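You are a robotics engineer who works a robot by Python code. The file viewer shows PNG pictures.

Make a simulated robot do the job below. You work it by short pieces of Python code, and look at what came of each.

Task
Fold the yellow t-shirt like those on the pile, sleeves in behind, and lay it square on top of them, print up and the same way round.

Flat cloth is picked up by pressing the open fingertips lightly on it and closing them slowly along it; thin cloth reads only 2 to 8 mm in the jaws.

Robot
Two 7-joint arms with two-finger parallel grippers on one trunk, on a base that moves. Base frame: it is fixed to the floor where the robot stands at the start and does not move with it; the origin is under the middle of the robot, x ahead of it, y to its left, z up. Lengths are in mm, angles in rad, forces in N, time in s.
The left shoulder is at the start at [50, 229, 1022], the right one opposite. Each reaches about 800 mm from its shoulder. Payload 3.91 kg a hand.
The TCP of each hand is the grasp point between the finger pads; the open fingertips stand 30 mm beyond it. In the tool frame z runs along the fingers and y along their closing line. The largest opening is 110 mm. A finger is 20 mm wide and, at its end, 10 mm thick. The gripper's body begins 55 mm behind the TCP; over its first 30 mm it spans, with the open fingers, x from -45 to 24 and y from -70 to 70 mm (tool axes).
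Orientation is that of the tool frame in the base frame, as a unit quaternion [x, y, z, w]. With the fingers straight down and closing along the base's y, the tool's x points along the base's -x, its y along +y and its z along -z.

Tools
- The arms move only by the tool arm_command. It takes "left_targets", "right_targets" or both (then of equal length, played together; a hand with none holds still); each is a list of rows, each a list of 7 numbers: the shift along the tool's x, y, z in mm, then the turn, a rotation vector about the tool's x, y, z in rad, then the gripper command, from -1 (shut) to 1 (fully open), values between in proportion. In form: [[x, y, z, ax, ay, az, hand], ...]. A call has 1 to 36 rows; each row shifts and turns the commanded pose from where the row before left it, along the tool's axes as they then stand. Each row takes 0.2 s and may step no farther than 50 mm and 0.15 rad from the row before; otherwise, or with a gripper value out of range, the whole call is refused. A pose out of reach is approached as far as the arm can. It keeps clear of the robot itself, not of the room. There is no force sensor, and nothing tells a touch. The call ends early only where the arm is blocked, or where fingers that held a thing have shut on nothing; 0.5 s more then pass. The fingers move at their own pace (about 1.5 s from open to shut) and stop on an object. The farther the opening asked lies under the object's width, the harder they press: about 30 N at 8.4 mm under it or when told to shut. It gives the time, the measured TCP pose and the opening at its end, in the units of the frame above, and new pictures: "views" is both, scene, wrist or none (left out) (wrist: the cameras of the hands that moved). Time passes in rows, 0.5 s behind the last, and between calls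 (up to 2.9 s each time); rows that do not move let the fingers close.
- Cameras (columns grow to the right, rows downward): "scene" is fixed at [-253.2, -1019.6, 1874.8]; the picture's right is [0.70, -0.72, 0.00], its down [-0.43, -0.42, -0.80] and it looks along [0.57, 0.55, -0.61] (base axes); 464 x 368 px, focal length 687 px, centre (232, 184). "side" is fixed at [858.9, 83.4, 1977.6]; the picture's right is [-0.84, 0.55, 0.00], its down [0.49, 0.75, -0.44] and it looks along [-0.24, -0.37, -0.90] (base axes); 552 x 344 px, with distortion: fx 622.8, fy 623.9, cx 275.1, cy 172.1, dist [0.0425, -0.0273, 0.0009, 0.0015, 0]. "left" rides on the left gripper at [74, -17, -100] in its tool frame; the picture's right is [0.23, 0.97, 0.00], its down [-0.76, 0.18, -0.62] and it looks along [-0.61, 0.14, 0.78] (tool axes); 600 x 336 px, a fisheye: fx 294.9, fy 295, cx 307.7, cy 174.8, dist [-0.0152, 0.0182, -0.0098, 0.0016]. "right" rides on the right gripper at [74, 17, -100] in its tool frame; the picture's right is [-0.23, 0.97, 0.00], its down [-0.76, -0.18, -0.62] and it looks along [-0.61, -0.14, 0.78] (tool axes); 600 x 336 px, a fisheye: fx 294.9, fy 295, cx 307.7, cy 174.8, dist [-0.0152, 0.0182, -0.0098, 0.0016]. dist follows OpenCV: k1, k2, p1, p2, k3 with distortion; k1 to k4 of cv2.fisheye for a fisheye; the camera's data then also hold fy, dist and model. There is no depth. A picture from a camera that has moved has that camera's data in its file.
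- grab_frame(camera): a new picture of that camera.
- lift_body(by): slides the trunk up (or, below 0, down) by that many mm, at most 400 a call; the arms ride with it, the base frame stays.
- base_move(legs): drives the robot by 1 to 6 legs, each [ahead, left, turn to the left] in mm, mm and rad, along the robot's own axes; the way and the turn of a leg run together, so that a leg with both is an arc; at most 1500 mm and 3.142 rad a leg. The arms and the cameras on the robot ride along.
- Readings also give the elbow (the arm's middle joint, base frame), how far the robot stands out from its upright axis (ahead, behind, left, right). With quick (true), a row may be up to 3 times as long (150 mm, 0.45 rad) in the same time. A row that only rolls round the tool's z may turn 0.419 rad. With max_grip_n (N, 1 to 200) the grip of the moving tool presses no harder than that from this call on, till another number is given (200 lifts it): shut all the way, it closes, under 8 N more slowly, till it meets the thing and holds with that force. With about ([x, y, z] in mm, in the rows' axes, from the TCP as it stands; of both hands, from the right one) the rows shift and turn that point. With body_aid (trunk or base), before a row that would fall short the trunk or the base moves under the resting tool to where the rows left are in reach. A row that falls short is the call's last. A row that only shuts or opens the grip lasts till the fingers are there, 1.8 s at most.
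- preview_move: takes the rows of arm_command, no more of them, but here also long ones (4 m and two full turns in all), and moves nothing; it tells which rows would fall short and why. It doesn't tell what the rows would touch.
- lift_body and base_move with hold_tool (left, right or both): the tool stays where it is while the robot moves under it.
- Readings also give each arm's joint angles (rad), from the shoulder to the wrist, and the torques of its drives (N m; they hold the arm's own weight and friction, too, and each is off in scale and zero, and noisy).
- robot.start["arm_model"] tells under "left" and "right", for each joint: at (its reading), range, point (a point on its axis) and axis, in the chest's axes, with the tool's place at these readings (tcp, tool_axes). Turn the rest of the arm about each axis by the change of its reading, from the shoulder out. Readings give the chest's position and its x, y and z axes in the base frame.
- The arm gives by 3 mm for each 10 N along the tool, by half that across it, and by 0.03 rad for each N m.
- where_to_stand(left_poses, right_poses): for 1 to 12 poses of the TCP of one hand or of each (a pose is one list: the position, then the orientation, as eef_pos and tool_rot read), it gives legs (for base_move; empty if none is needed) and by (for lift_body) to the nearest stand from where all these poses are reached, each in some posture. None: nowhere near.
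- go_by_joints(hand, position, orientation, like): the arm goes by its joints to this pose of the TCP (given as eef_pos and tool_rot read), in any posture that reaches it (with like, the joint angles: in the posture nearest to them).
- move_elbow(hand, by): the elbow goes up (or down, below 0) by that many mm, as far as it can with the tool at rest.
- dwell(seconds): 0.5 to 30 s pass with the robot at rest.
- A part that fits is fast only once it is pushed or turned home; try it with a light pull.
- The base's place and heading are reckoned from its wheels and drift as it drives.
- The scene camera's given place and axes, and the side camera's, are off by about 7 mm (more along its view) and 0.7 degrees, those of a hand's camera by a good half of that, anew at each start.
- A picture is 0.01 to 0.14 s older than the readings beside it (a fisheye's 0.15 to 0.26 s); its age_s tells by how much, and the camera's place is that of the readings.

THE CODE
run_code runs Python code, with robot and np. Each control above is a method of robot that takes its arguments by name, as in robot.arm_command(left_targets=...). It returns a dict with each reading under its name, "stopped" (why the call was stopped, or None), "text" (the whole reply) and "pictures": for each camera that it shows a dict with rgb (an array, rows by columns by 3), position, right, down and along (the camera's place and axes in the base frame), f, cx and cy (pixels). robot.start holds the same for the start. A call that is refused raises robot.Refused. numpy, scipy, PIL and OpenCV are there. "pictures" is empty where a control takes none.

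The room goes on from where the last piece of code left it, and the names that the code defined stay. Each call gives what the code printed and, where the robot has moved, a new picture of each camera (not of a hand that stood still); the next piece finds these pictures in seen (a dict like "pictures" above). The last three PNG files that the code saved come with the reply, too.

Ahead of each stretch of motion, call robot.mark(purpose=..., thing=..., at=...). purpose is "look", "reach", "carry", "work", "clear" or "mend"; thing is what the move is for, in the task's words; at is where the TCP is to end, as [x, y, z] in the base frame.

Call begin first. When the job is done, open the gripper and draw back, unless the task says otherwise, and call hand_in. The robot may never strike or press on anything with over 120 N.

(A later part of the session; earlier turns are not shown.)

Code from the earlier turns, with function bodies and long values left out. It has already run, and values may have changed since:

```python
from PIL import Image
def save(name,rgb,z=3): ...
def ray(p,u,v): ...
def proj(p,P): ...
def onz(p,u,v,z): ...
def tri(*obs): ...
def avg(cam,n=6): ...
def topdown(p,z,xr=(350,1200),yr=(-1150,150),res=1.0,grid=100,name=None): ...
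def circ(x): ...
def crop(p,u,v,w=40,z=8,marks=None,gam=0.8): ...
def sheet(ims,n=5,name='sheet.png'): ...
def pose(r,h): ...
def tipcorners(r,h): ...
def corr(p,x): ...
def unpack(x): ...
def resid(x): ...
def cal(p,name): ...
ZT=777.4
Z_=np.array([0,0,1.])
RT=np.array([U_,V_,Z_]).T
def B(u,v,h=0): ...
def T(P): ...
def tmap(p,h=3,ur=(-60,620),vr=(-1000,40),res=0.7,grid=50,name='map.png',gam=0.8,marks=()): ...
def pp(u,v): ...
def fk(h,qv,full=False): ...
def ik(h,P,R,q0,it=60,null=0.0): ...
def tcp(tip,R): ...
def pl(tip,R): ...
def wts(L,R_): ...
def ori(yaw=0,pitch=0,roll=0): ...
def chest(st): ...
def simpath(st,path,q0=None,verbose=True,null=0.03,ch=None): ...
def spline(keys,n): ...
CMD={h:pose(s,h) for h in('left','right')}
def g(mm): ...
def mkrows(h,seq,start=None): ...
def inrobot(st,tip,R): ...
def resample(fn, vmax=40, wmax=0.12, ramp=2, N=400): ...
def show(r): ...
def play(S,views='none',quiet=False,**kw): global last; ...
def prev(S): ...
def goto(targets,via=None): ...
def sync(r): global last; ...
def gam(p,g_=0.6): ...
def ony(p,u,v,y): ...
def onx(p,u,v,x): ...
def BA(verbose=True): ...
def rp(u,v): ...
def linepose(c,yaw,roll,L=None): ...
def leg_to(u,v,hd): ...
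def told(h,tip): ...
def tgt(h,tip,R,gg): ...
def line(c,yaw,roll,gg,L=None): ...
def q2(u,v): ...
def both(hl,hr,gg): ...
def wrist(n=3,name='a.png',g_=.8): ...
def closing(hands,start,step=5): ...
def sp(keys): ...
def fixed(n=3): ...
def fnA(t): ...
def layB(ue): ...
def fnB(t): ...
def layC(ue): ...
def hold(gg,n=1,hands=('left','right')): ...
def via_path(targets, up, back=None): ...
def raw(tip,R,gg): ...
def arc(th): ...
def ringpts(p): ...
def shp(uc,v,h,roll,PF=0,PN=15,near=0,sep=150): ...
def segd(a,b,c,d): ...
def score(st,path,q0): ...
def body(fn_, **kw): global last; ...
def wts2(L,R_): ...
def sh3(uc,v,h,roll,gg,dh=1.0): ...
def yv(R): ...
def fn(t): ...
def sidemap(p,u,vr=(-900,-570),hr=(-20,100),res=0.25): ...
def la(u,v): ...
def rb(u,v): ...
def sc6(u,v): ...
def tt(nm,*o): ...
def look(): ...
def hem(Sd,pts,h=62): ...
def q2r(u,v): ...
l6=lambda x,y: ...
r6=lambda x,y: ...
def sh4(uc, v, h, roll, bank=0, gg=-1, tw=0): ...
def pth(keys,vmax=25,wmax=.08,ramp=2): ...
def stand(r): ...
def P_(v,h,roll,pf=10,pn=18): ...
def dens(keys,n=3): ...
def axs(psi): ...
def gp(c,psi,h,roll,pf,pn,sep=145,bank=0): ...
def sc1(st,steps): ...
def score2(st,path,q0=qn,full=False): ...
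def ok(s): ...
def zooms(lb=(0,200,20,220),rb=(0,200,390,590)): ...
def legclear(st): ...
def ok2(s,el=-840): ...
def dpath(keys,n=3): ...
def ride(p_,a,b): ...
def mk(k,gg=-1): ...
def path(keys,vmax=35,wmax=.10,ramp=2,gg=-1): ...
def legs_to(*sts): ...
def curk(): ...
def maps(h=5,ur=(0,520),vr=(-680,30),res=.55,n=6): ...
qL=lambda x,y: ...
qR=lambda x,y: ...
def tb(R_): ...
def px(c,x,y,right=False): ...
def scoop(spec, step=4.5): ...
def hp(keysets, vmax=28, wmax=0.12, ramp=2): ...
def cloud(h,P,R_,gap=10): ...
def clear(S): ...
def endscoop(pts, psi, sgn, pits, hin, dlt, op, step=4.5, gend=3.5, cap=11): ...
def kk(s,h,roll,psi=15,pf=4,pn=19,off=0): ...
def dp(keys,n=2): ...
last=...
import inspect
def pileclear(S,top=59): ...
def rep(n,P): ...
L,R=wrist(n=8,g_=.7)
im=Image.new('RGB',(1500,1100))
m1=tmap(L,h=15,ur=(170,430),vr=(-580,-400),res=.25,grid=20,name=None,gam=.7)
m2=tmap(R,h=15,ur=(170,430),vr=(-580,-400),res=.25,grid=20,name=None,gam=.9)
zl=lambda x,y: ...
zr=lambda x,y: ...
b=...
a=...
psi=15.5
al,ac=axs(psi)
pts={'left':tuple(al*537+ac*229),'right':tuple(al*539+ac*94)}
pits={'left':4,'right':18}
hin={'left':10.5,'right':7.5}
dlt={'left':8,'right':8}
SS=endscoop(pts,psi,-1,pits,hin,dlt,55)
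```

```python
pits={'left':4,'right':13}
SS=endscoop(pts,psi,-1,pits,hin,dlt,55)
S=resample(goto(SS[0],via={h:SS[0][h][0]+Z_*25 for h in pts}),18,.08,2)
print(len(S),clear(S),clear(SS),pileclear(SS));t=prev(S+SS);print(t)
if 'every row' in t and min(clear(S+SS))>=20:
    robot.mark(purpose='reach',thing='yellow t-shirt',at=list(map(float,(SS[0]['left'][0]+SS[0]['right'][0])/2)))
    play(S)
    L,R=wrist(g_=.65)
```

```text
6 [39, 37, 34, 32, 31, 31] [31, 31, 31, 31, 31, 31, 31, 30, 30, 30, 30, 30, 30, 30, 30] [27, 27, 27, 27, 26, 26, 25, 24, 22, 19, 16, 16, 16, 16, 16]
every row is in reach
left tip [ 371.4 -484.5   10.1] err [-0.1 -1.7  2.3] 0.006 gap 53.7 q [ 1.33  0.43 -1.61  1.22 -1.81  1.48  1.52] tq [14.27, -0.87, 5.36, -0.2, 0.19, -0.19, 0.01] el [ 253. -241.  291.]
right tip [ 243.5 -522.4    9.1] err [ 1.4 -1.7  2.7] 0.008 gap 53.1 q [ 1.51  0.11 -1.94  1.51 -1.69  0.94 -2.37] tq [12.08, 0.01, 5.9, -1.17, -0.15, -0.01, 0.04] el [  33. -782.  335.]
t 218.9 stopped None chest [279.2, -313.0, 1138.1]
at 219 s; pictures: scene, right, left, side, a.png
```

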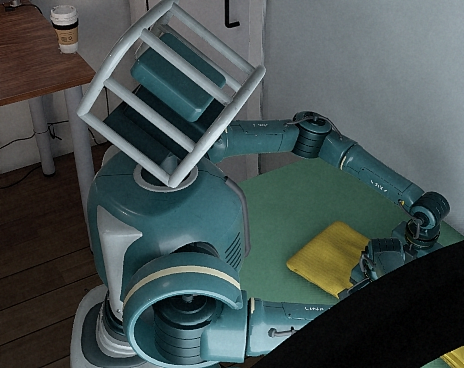

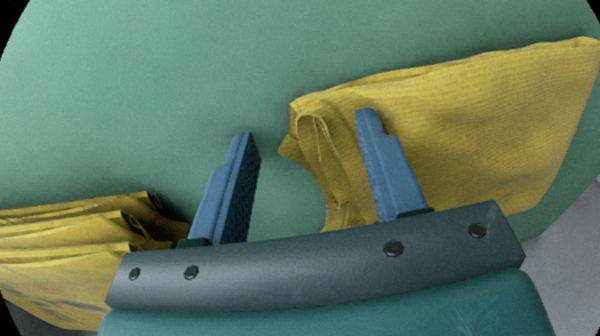

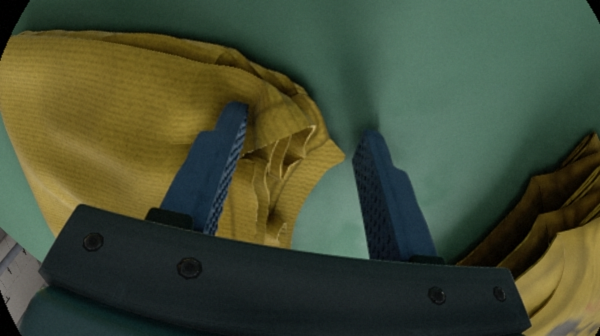

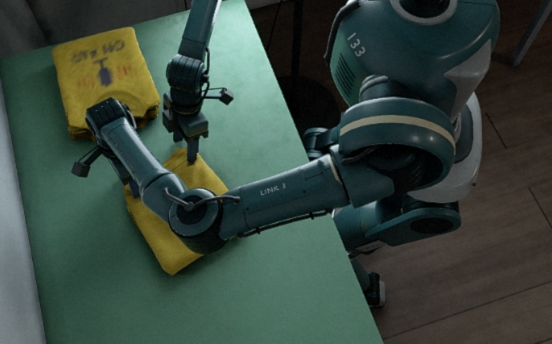

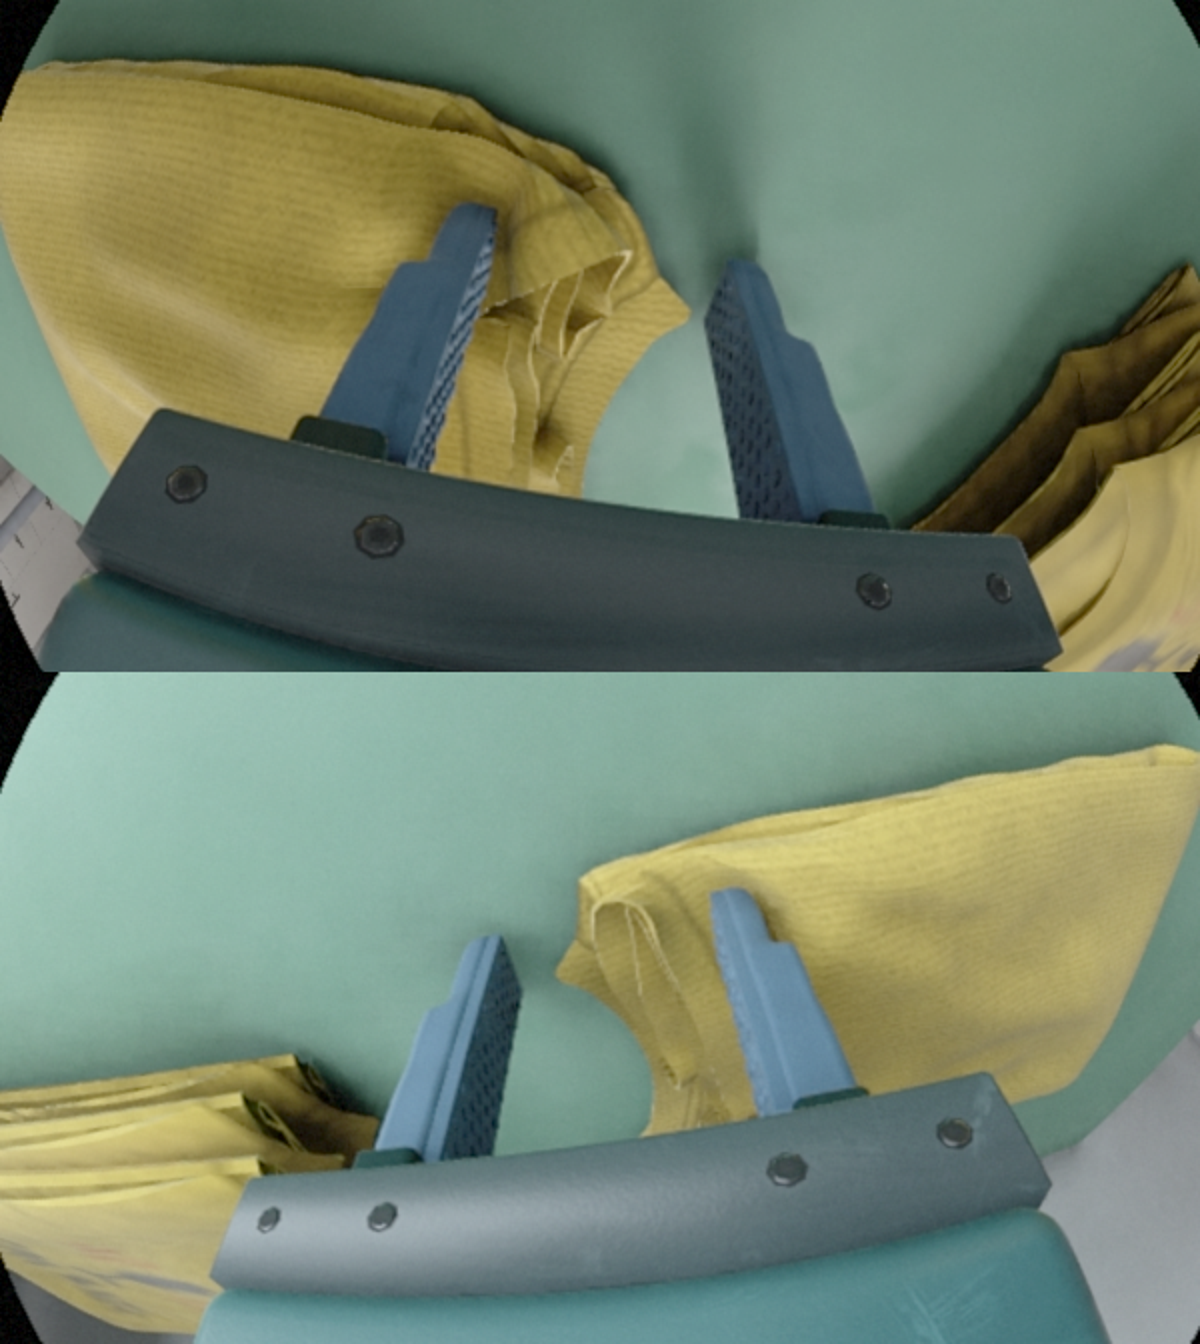

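```python
hin={'left':7.5,'right':4.5}
SS=endscoop(pts,psi,-1,pits,hin,dlt,55)
play([SS[0]])
L,R=wrist(g_=.65)
```

```text
left tip [ 371.5 -484.6    8.8] err [-0.1 -1.9  4. ] 0.006 gap 53.7 q [ 1.33  0.42 -1.61  1.22 -1.81  1.48  1.52] tq [12.91, -1.37, 3.9, -0.04, 0.09, -0.31, -0.02] el [ 252. -242.  290.]
right tip [ 243.5 -522.5    7.2] err [ 1.3 -1.8  3.8] 0.009 gap 53.1 q [ 1.51  0.11 -1.95  1.51 -1.7   0.94 -2.37] tq [11.54, -0.13, 5.38, -0.68, -0.06, -0.03, -0.03] el [  32. -781.  334.]
t 219.3 stopped None chest [278.8, -313.0, 1138.2]
at 219 s; pictures: scene, side, a.png
```

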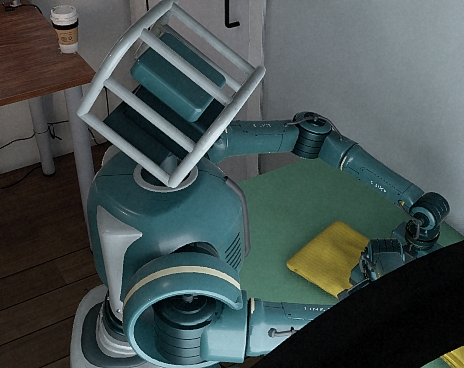

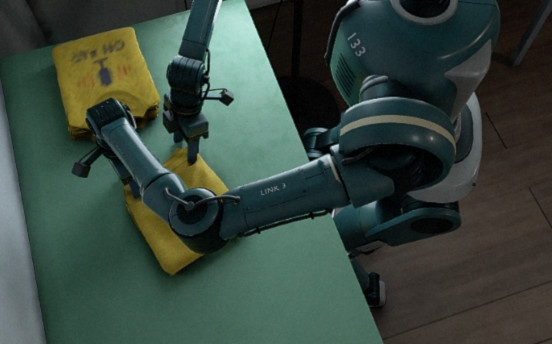

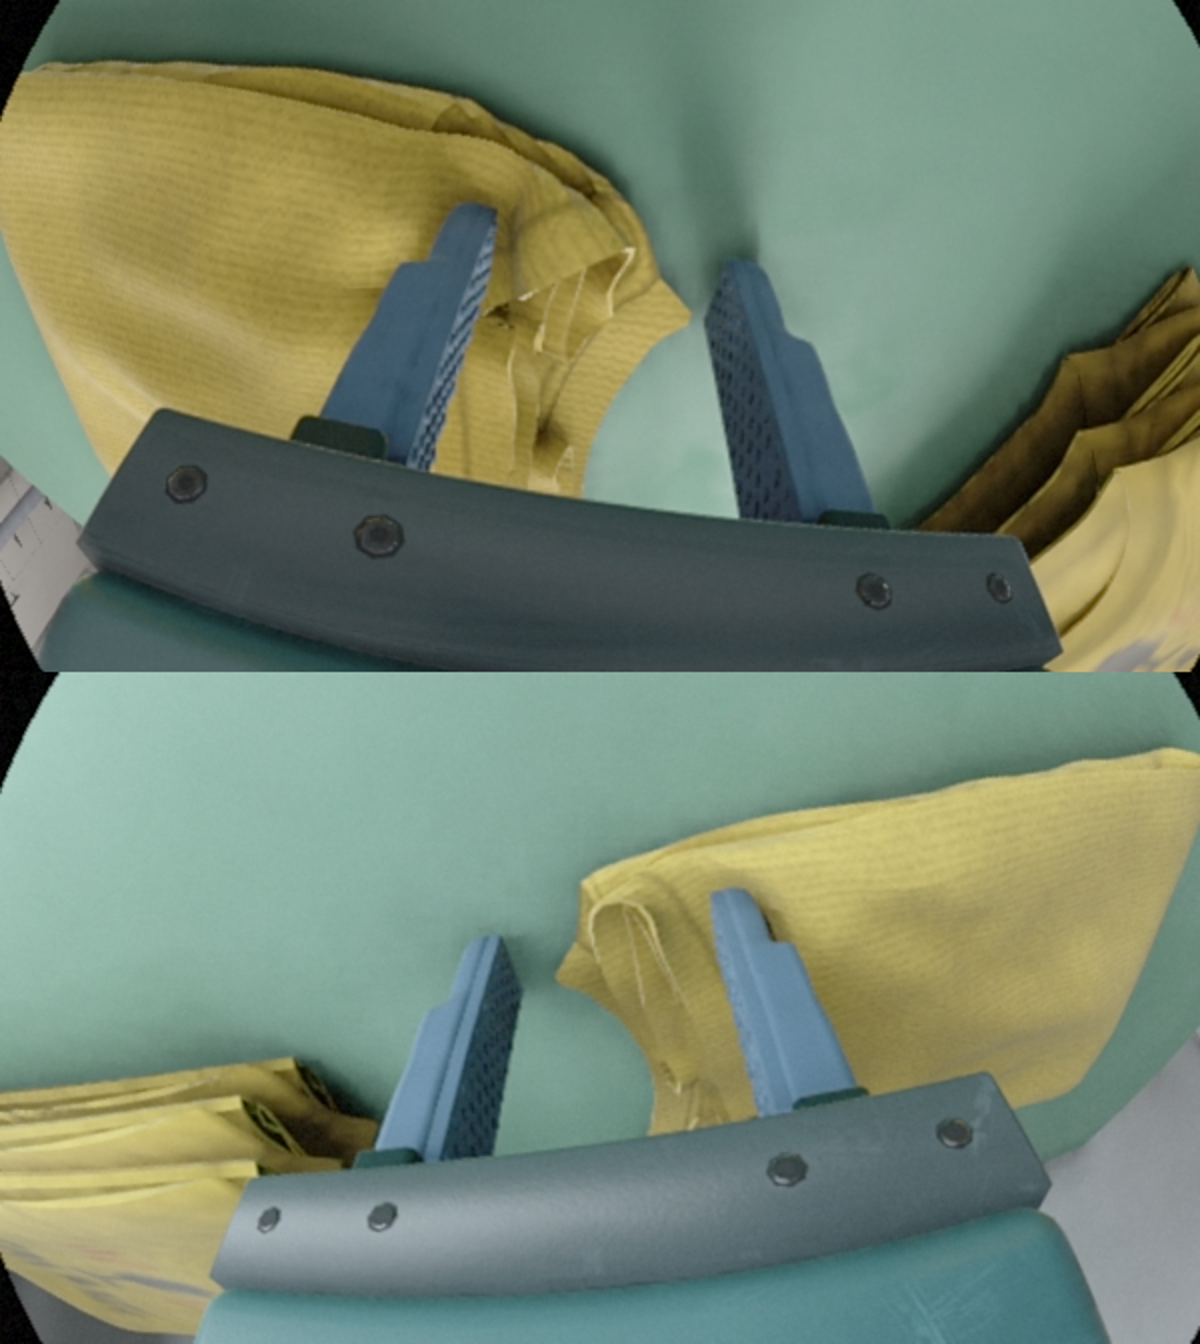

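```python
hin={'left':6.8,'right':3.6}
SS=endscoop(pts,psi,-1,pits,hin,dlt,55)
robot.mark(purpose='reach',thing='yellow t-shirt',at=list(map(float,(SS[-1]['left'][0]+SS[-1]['right'][0])/2)))
play(SS)
L,R=wrist(g_=.65)
```

```text
left tip [ 364.9 -459.5   11.2] err [ 0.1 -1.5  4.4] 0.007 gap 7.8 q [ 1.35  0.3  -1.68  1.04 -1.78  1.69  1.46] tq [12.69, -1.63, 3.6, -0.21, 0.28, -0.58, 0.06] el [ 249. -281.  292.]
right tip [ 236.5 -496.1   10.5] err [ 1.1 -0.3  5.3] 0.011 gap 4.8 q [ 1.39  0.19 -1.83  1.48 -1.51  0.86 -2.57] tq [10.63, 0.16, 4.06, -0.17, -0.14, 0.37, -0.02] el [  17. -800.  301.]
t 223.6 stopped None chest [278.6, -312.6, 1138.0]
at 224 s; pictures: scene, right, left, side, a.png
```

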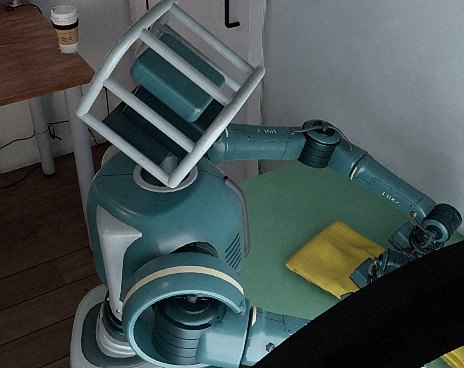

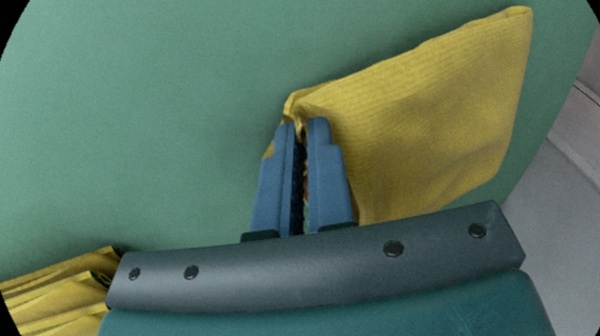

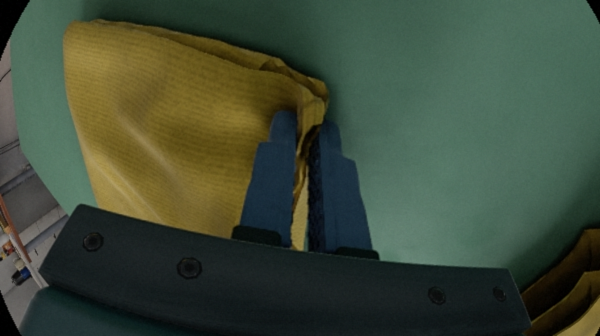

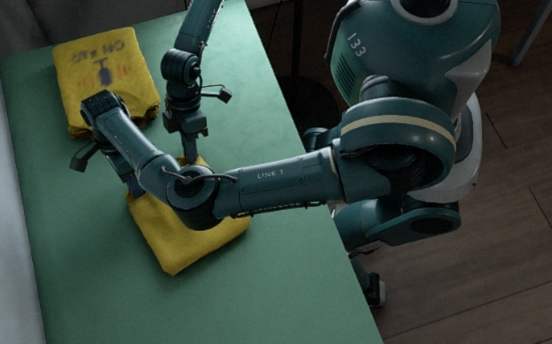

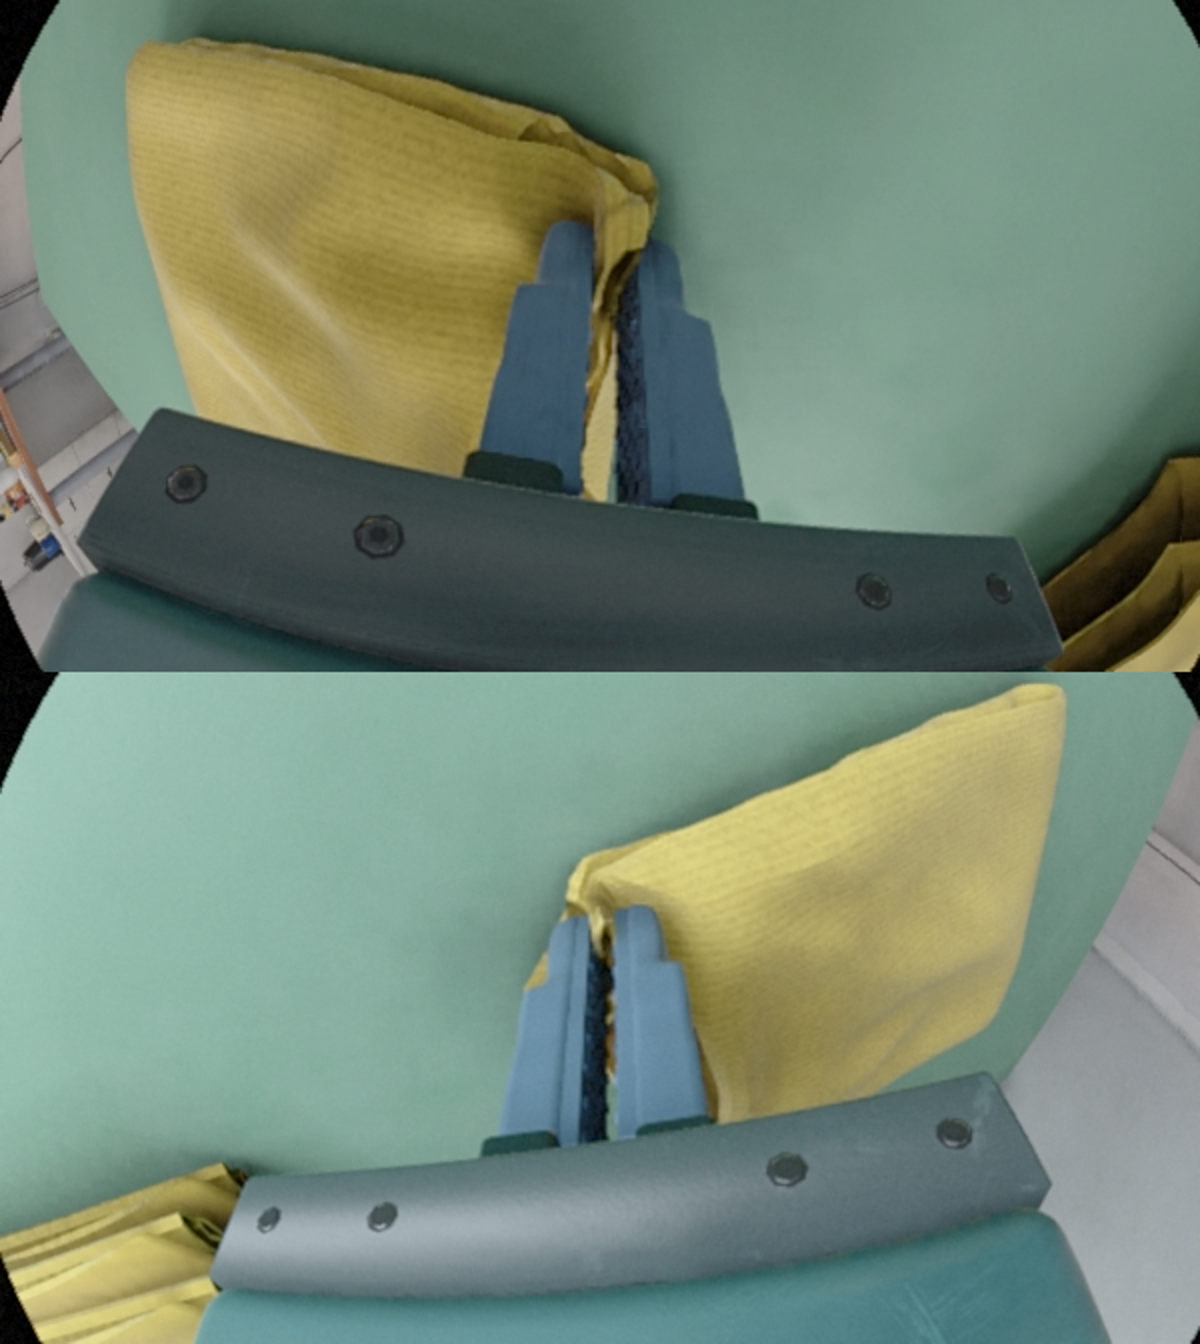

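```python
k=curk();print(k)
ro=-np.degrees(np.arcsin(8/21))
keys=[(*k,ro,4,13,0),(k[0],k[1],k[2],30,ro+3,4,14,0),(k[0]-2,k[1]+6,k[2],55,ro+8,5,15,0)]
S=path(keys,vmax=14,wmax=.09)
print(len(S),clear(S),[ (S[0][h][0]-CMD[h][0]).round(1) for h in CMD])
robot.mark(purpose='carry',thing='yellow t-shirt',at=list(map(float,B(367,-630,110))))
play(S)
L,R=wrist(g_=.65);maps(h=12,ur=(60,520),vr=(-700,-150))
```

```text
(np.float64(299.83296707989666), np.float64(-476.83337933759776), np.float64(16.34876427155357), np.float64(6.006870973773232))
6 [30, 31, 32, 32, 32, 31] [array([0.2, 0.2, 3.5]), array([0.1, 0.1, 5.1])]
left tip [ 363.2 -453.3   56.6] err [ 0.6 -1.1  1.7] 0.011 gap 6.6 q [ 1.41  0.47 -1.61  1.31 -1.76  1.67  1.57] tq [15.11, -0.41, 5.94, 0.14, 0.16, 0.03, 0.03] el [ 258. -229.  315.]
right tip [ 234.7 -491.5   57.2] err [ 1.6 -1.6  2.2] 0.004 gap 4.5 q [ 1.54  0.15 -1.84  1.6  -1.61  0.93 -2.37] tq [12.18, 0.42, 7.12, -0.32, 0.17, -0.26, -0.05] el [  27. -794.  346.]
t 225.5 stopped None chest [279.4, -313.3, 1138.0]
at 226 s; pictures: scene, right, left, side, a.png, m1.png, m2.png
```

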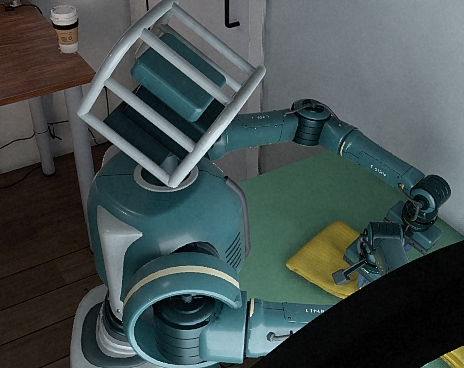

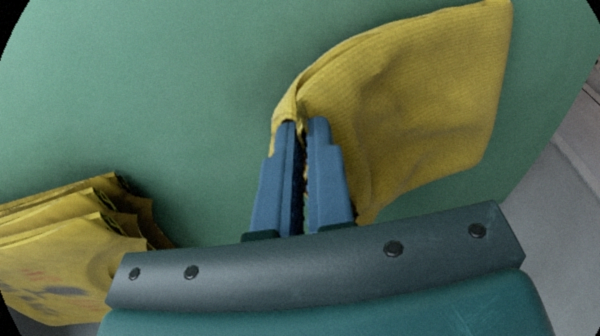

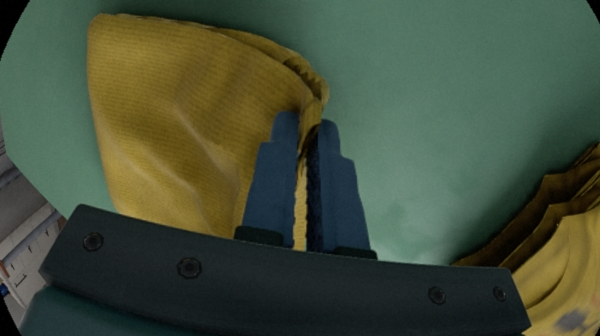

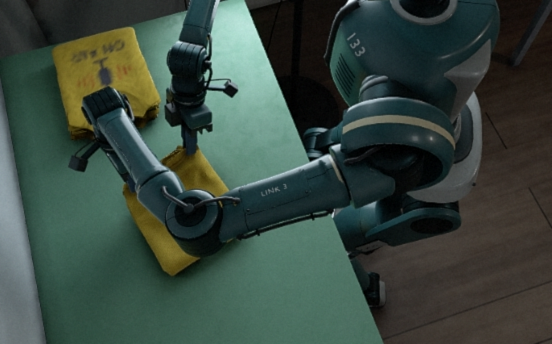

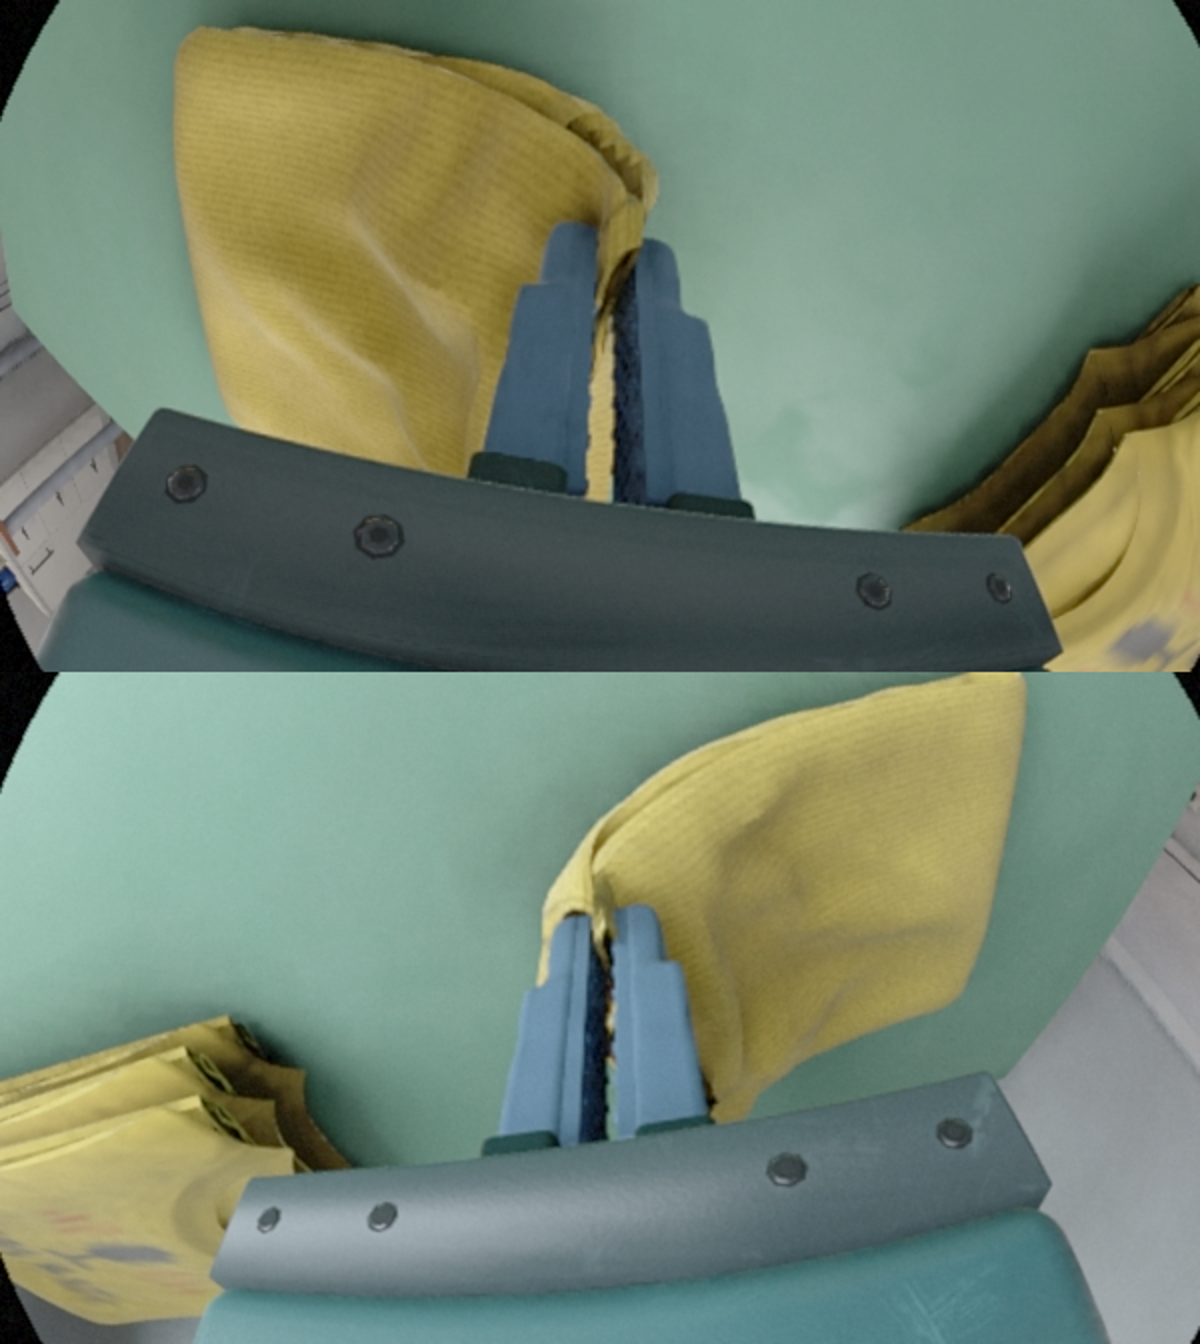

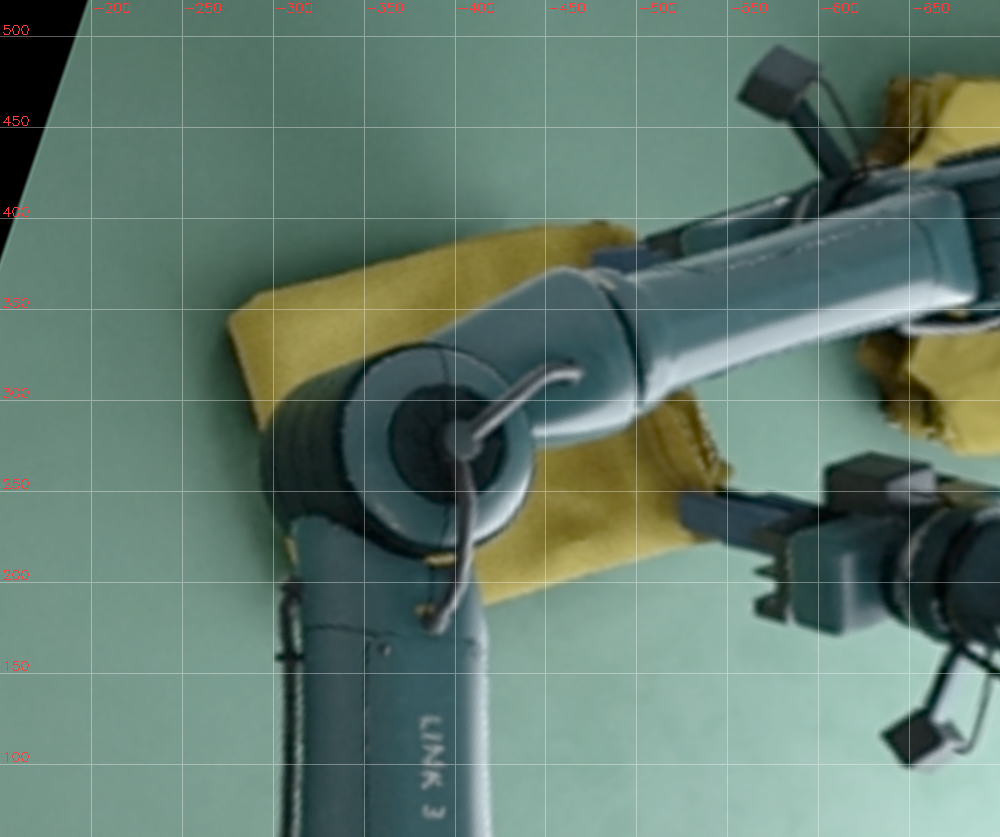

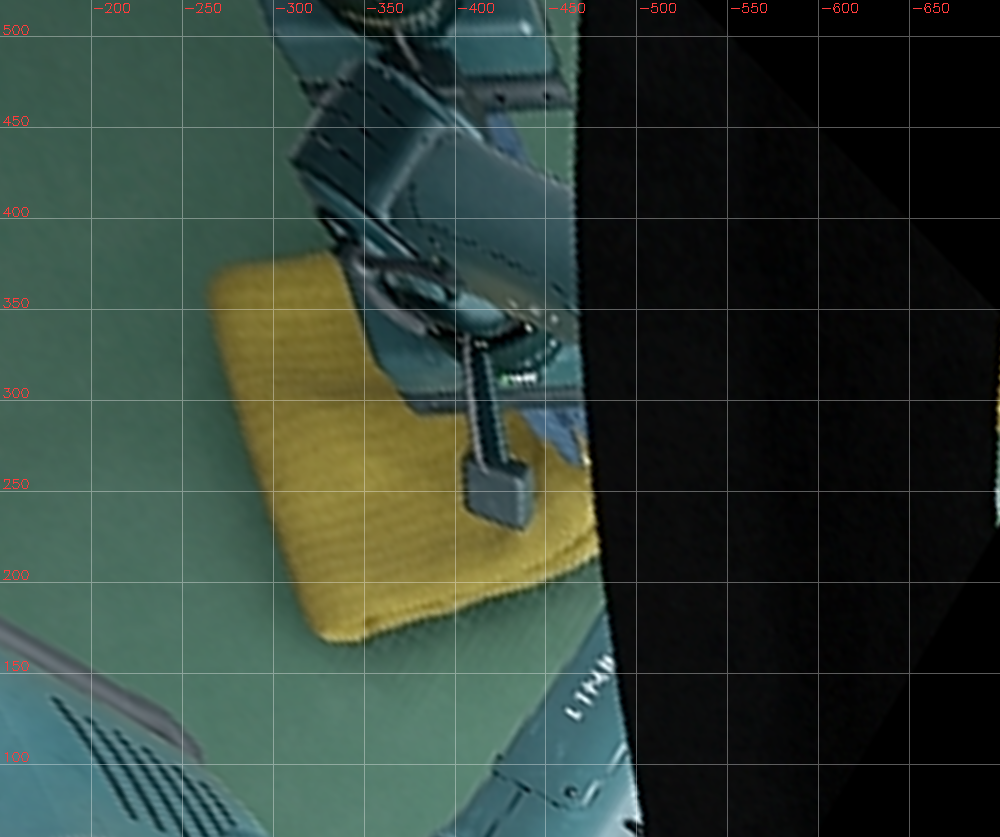

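```python
L,R=wrist(n=10,g_=.7)
G=lambda c,g_:Image.fromarray((np.clip(c['rgb']/255.,0,1)**g_*255).astype(np.uint8))
a=G(L,.7).crop((260,40,360,200)).resize((700,1120),Image.BICUBIC)
b=G(R,1.1).crop((255,40,355,200)).resize((700,1120),Image.BICUBIC)
im=Image.new('RGB',(1400,1120));im.paste(a,(0,0));im.paste(b,(700,0));im.save('z.png')
sd=cal(avg('side',12),'side');G(sd,.65).crop((115,120,235,220)).resize((1200,1000),Image.BICUBIC).save('z2.png')
```

```text
at 226 s; pictures: a.png, z.png, z2.png
```

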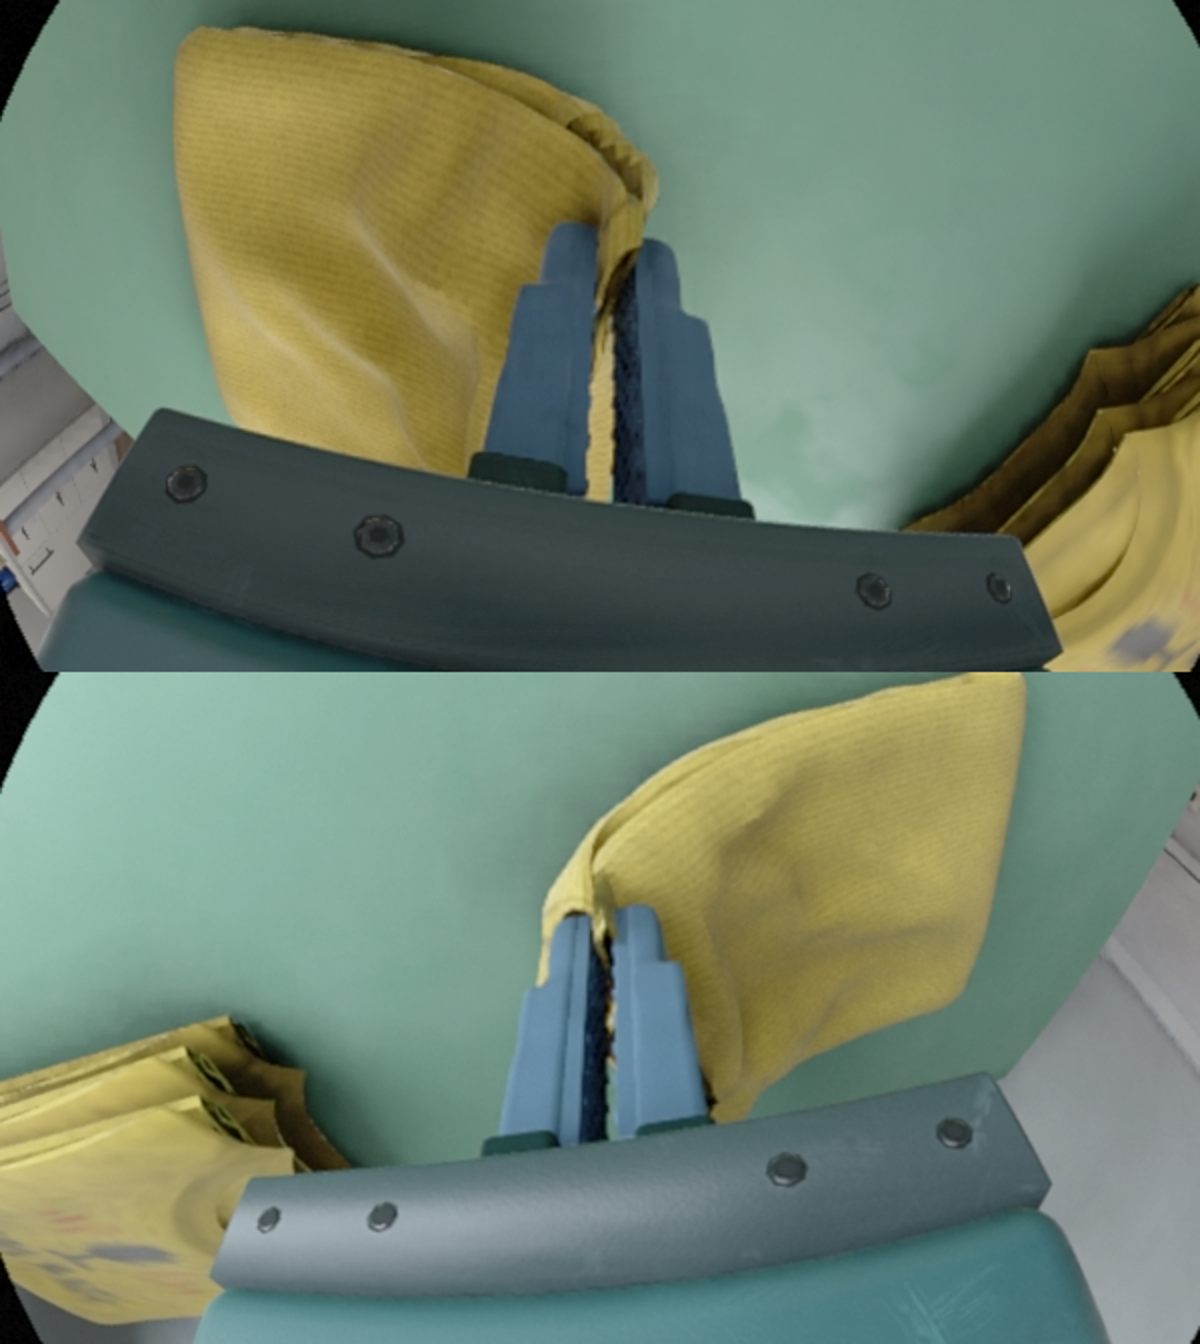

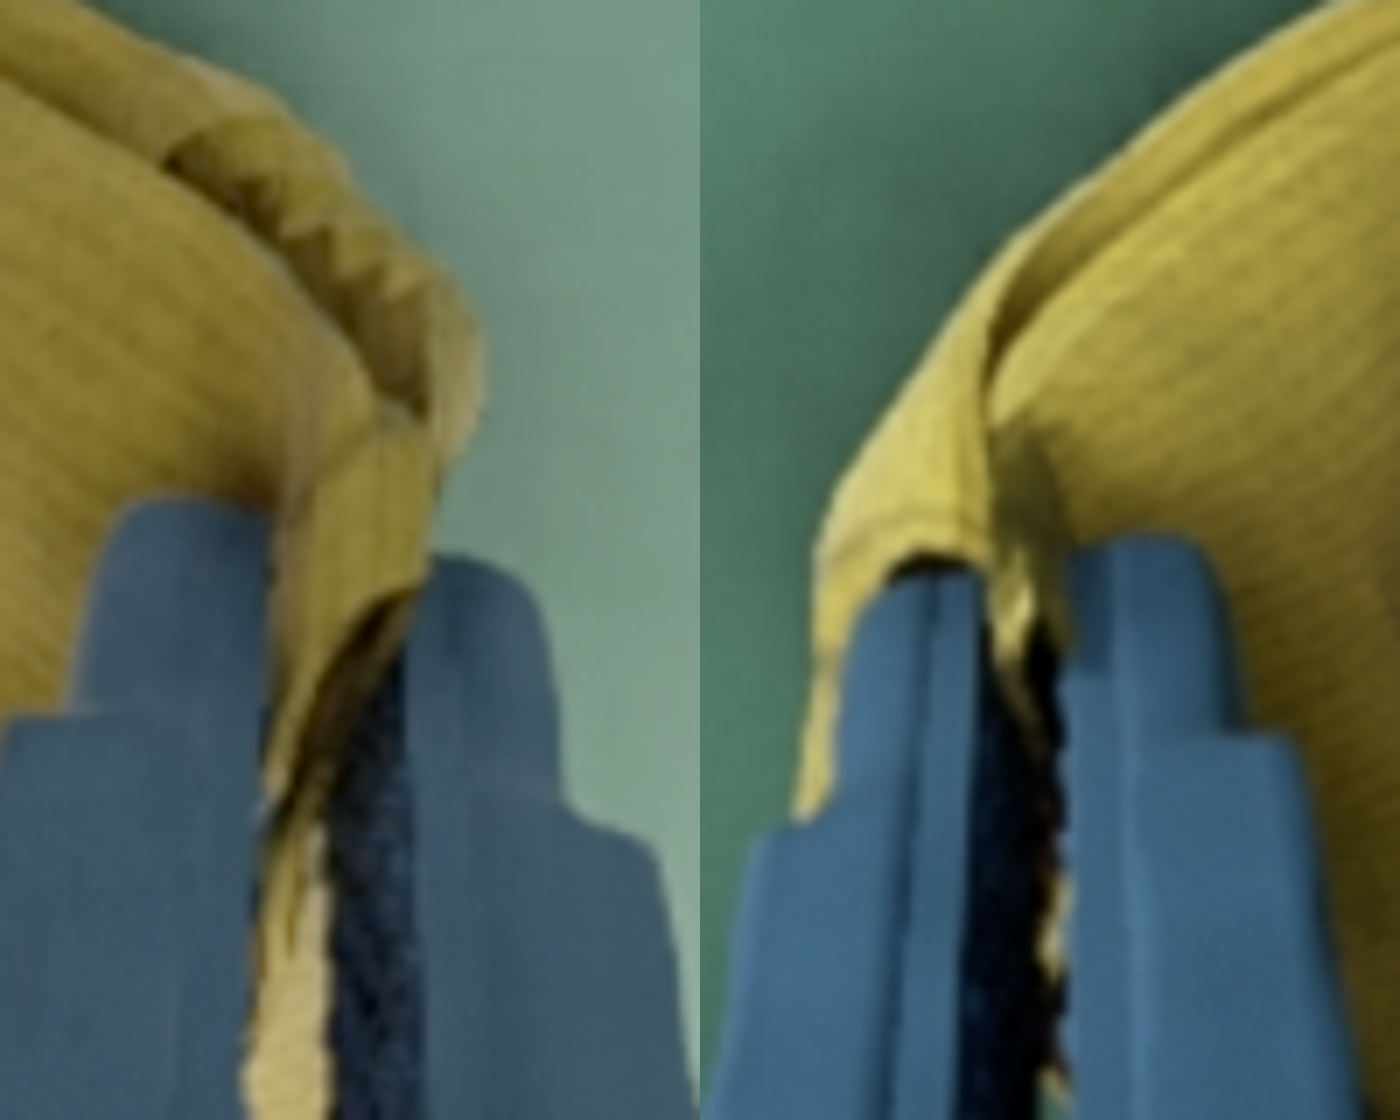

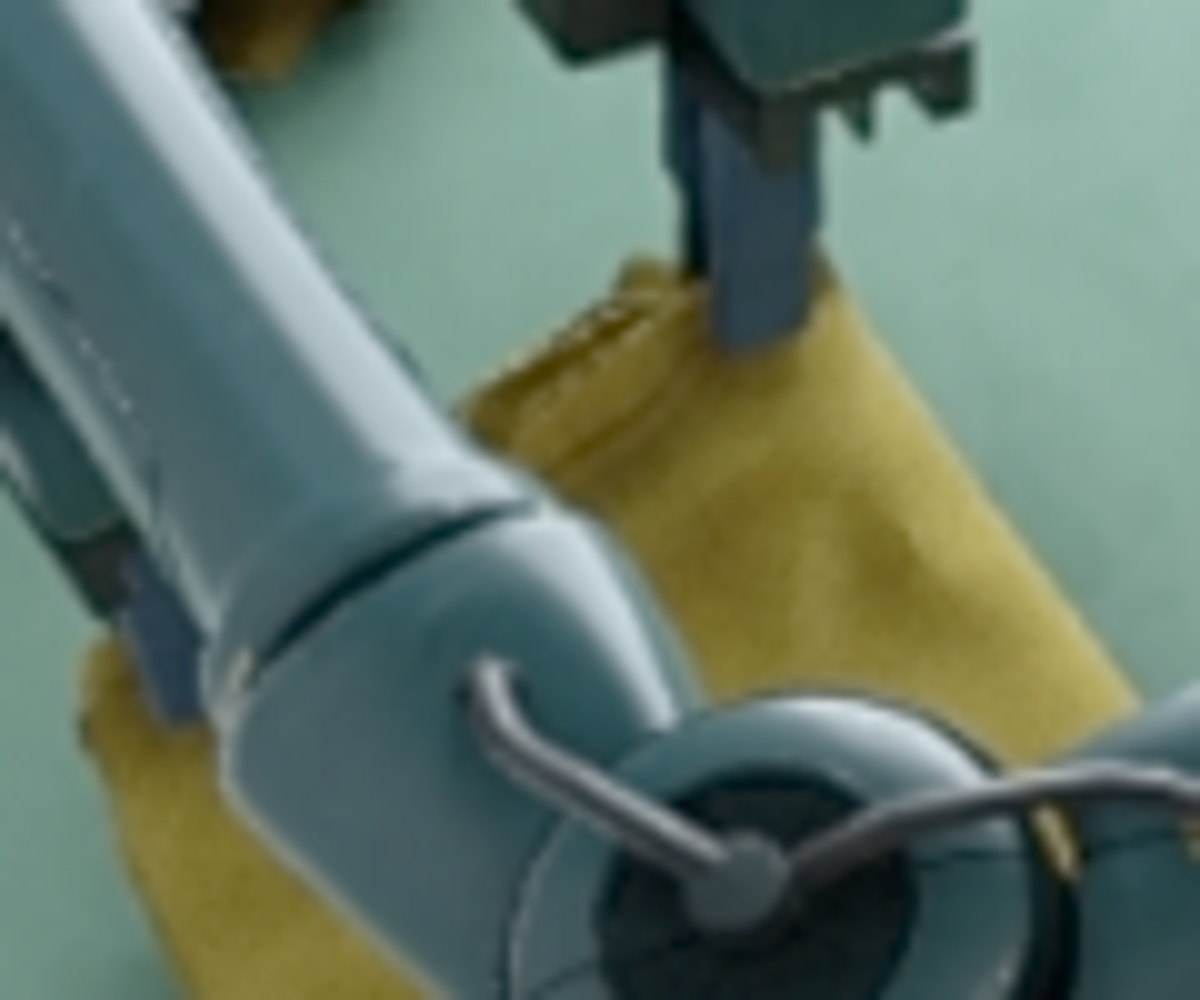

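```python
st=stand(last);print(st)
q0={h:last[h+'_joint angles'] for h in('left','right')}
k0=(*curk(),ro+8,5,15,0)
up=[k0,(300,-465,13,140,-3,6,18,0),(322,-485,7,235,10,7,19,0),(348,-560,2,290,24,7,19,0)]
for rl in (45,55,62):
    over=[(367,-690,0,300,40,7,19,0),(367,-815,0,275,rl,7,19,0)]
    lay=[(367,-795,0,238,rl,7,19,0),(367,-725,0,165,rl,7,19,0),(367,-655,0,92,50,7,19,0)]
    print(rl,score2(st,dp(up+over+lay),q0),min(clear(path(up+over+lay))))
```

```text
(-191, -409, np.float64(-24.9), 1138)
45 (830, 611, 0.02, -812, 122) 32
55 (10, 611, 0.17, -793, 127) 32
62 (0, 607, 0.21, -793, 138) 32
at 226 s; pictures: none, as the robot has not moved
```

```python
up=[k0,(299,-464,14,135,-4,6,18,0),(315,-478,8,215,8,7,19,0),(340,-530,3,275,20,7,19,0)]
S=path(up,vmax=28,wmax=.08,ramp=3)
print(len(S),min(clear(S)));t=prev(S);print(t)
if 'every row' in t:
    robot.mark(purpose='carry',thing='yellow t-shirt',at=list(map(float,B(367,-640,110))))
    play(S)
    L,R=wrist(g_=.65);fixed()
```

```text
12 32
every row is in reach
left tip [ 407.2 -525.9  277.4] err [-0.3  0.9  2.2] 0.013 gap 6.6 q [ 1.64  0.59 -1.28  1.37 -1.6   1.52  1.29] tq [14.95, -0.88, 6.06, 0.17, 0.03, -0.78, 0.05] el [ 259. -192.  384.]
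right tip [ 272.2 -534.1  277.8] err [-0.7 -0.4  2.6] 0.012 gap 4.5 q [ 2.08 -0.09 -1.76  1.45 -1.52  1.52 -2.19] tq [11.6, 3.67, 5.18, -3.21, -0.45, 0.26, 0.01] el [  23. -710.  506.]
t 228.5 stopped None chest [279.4, -313.1, 1137.9]
at 229 s; pictures: scene, right, left, side, a.png, side.png, scene.png
```

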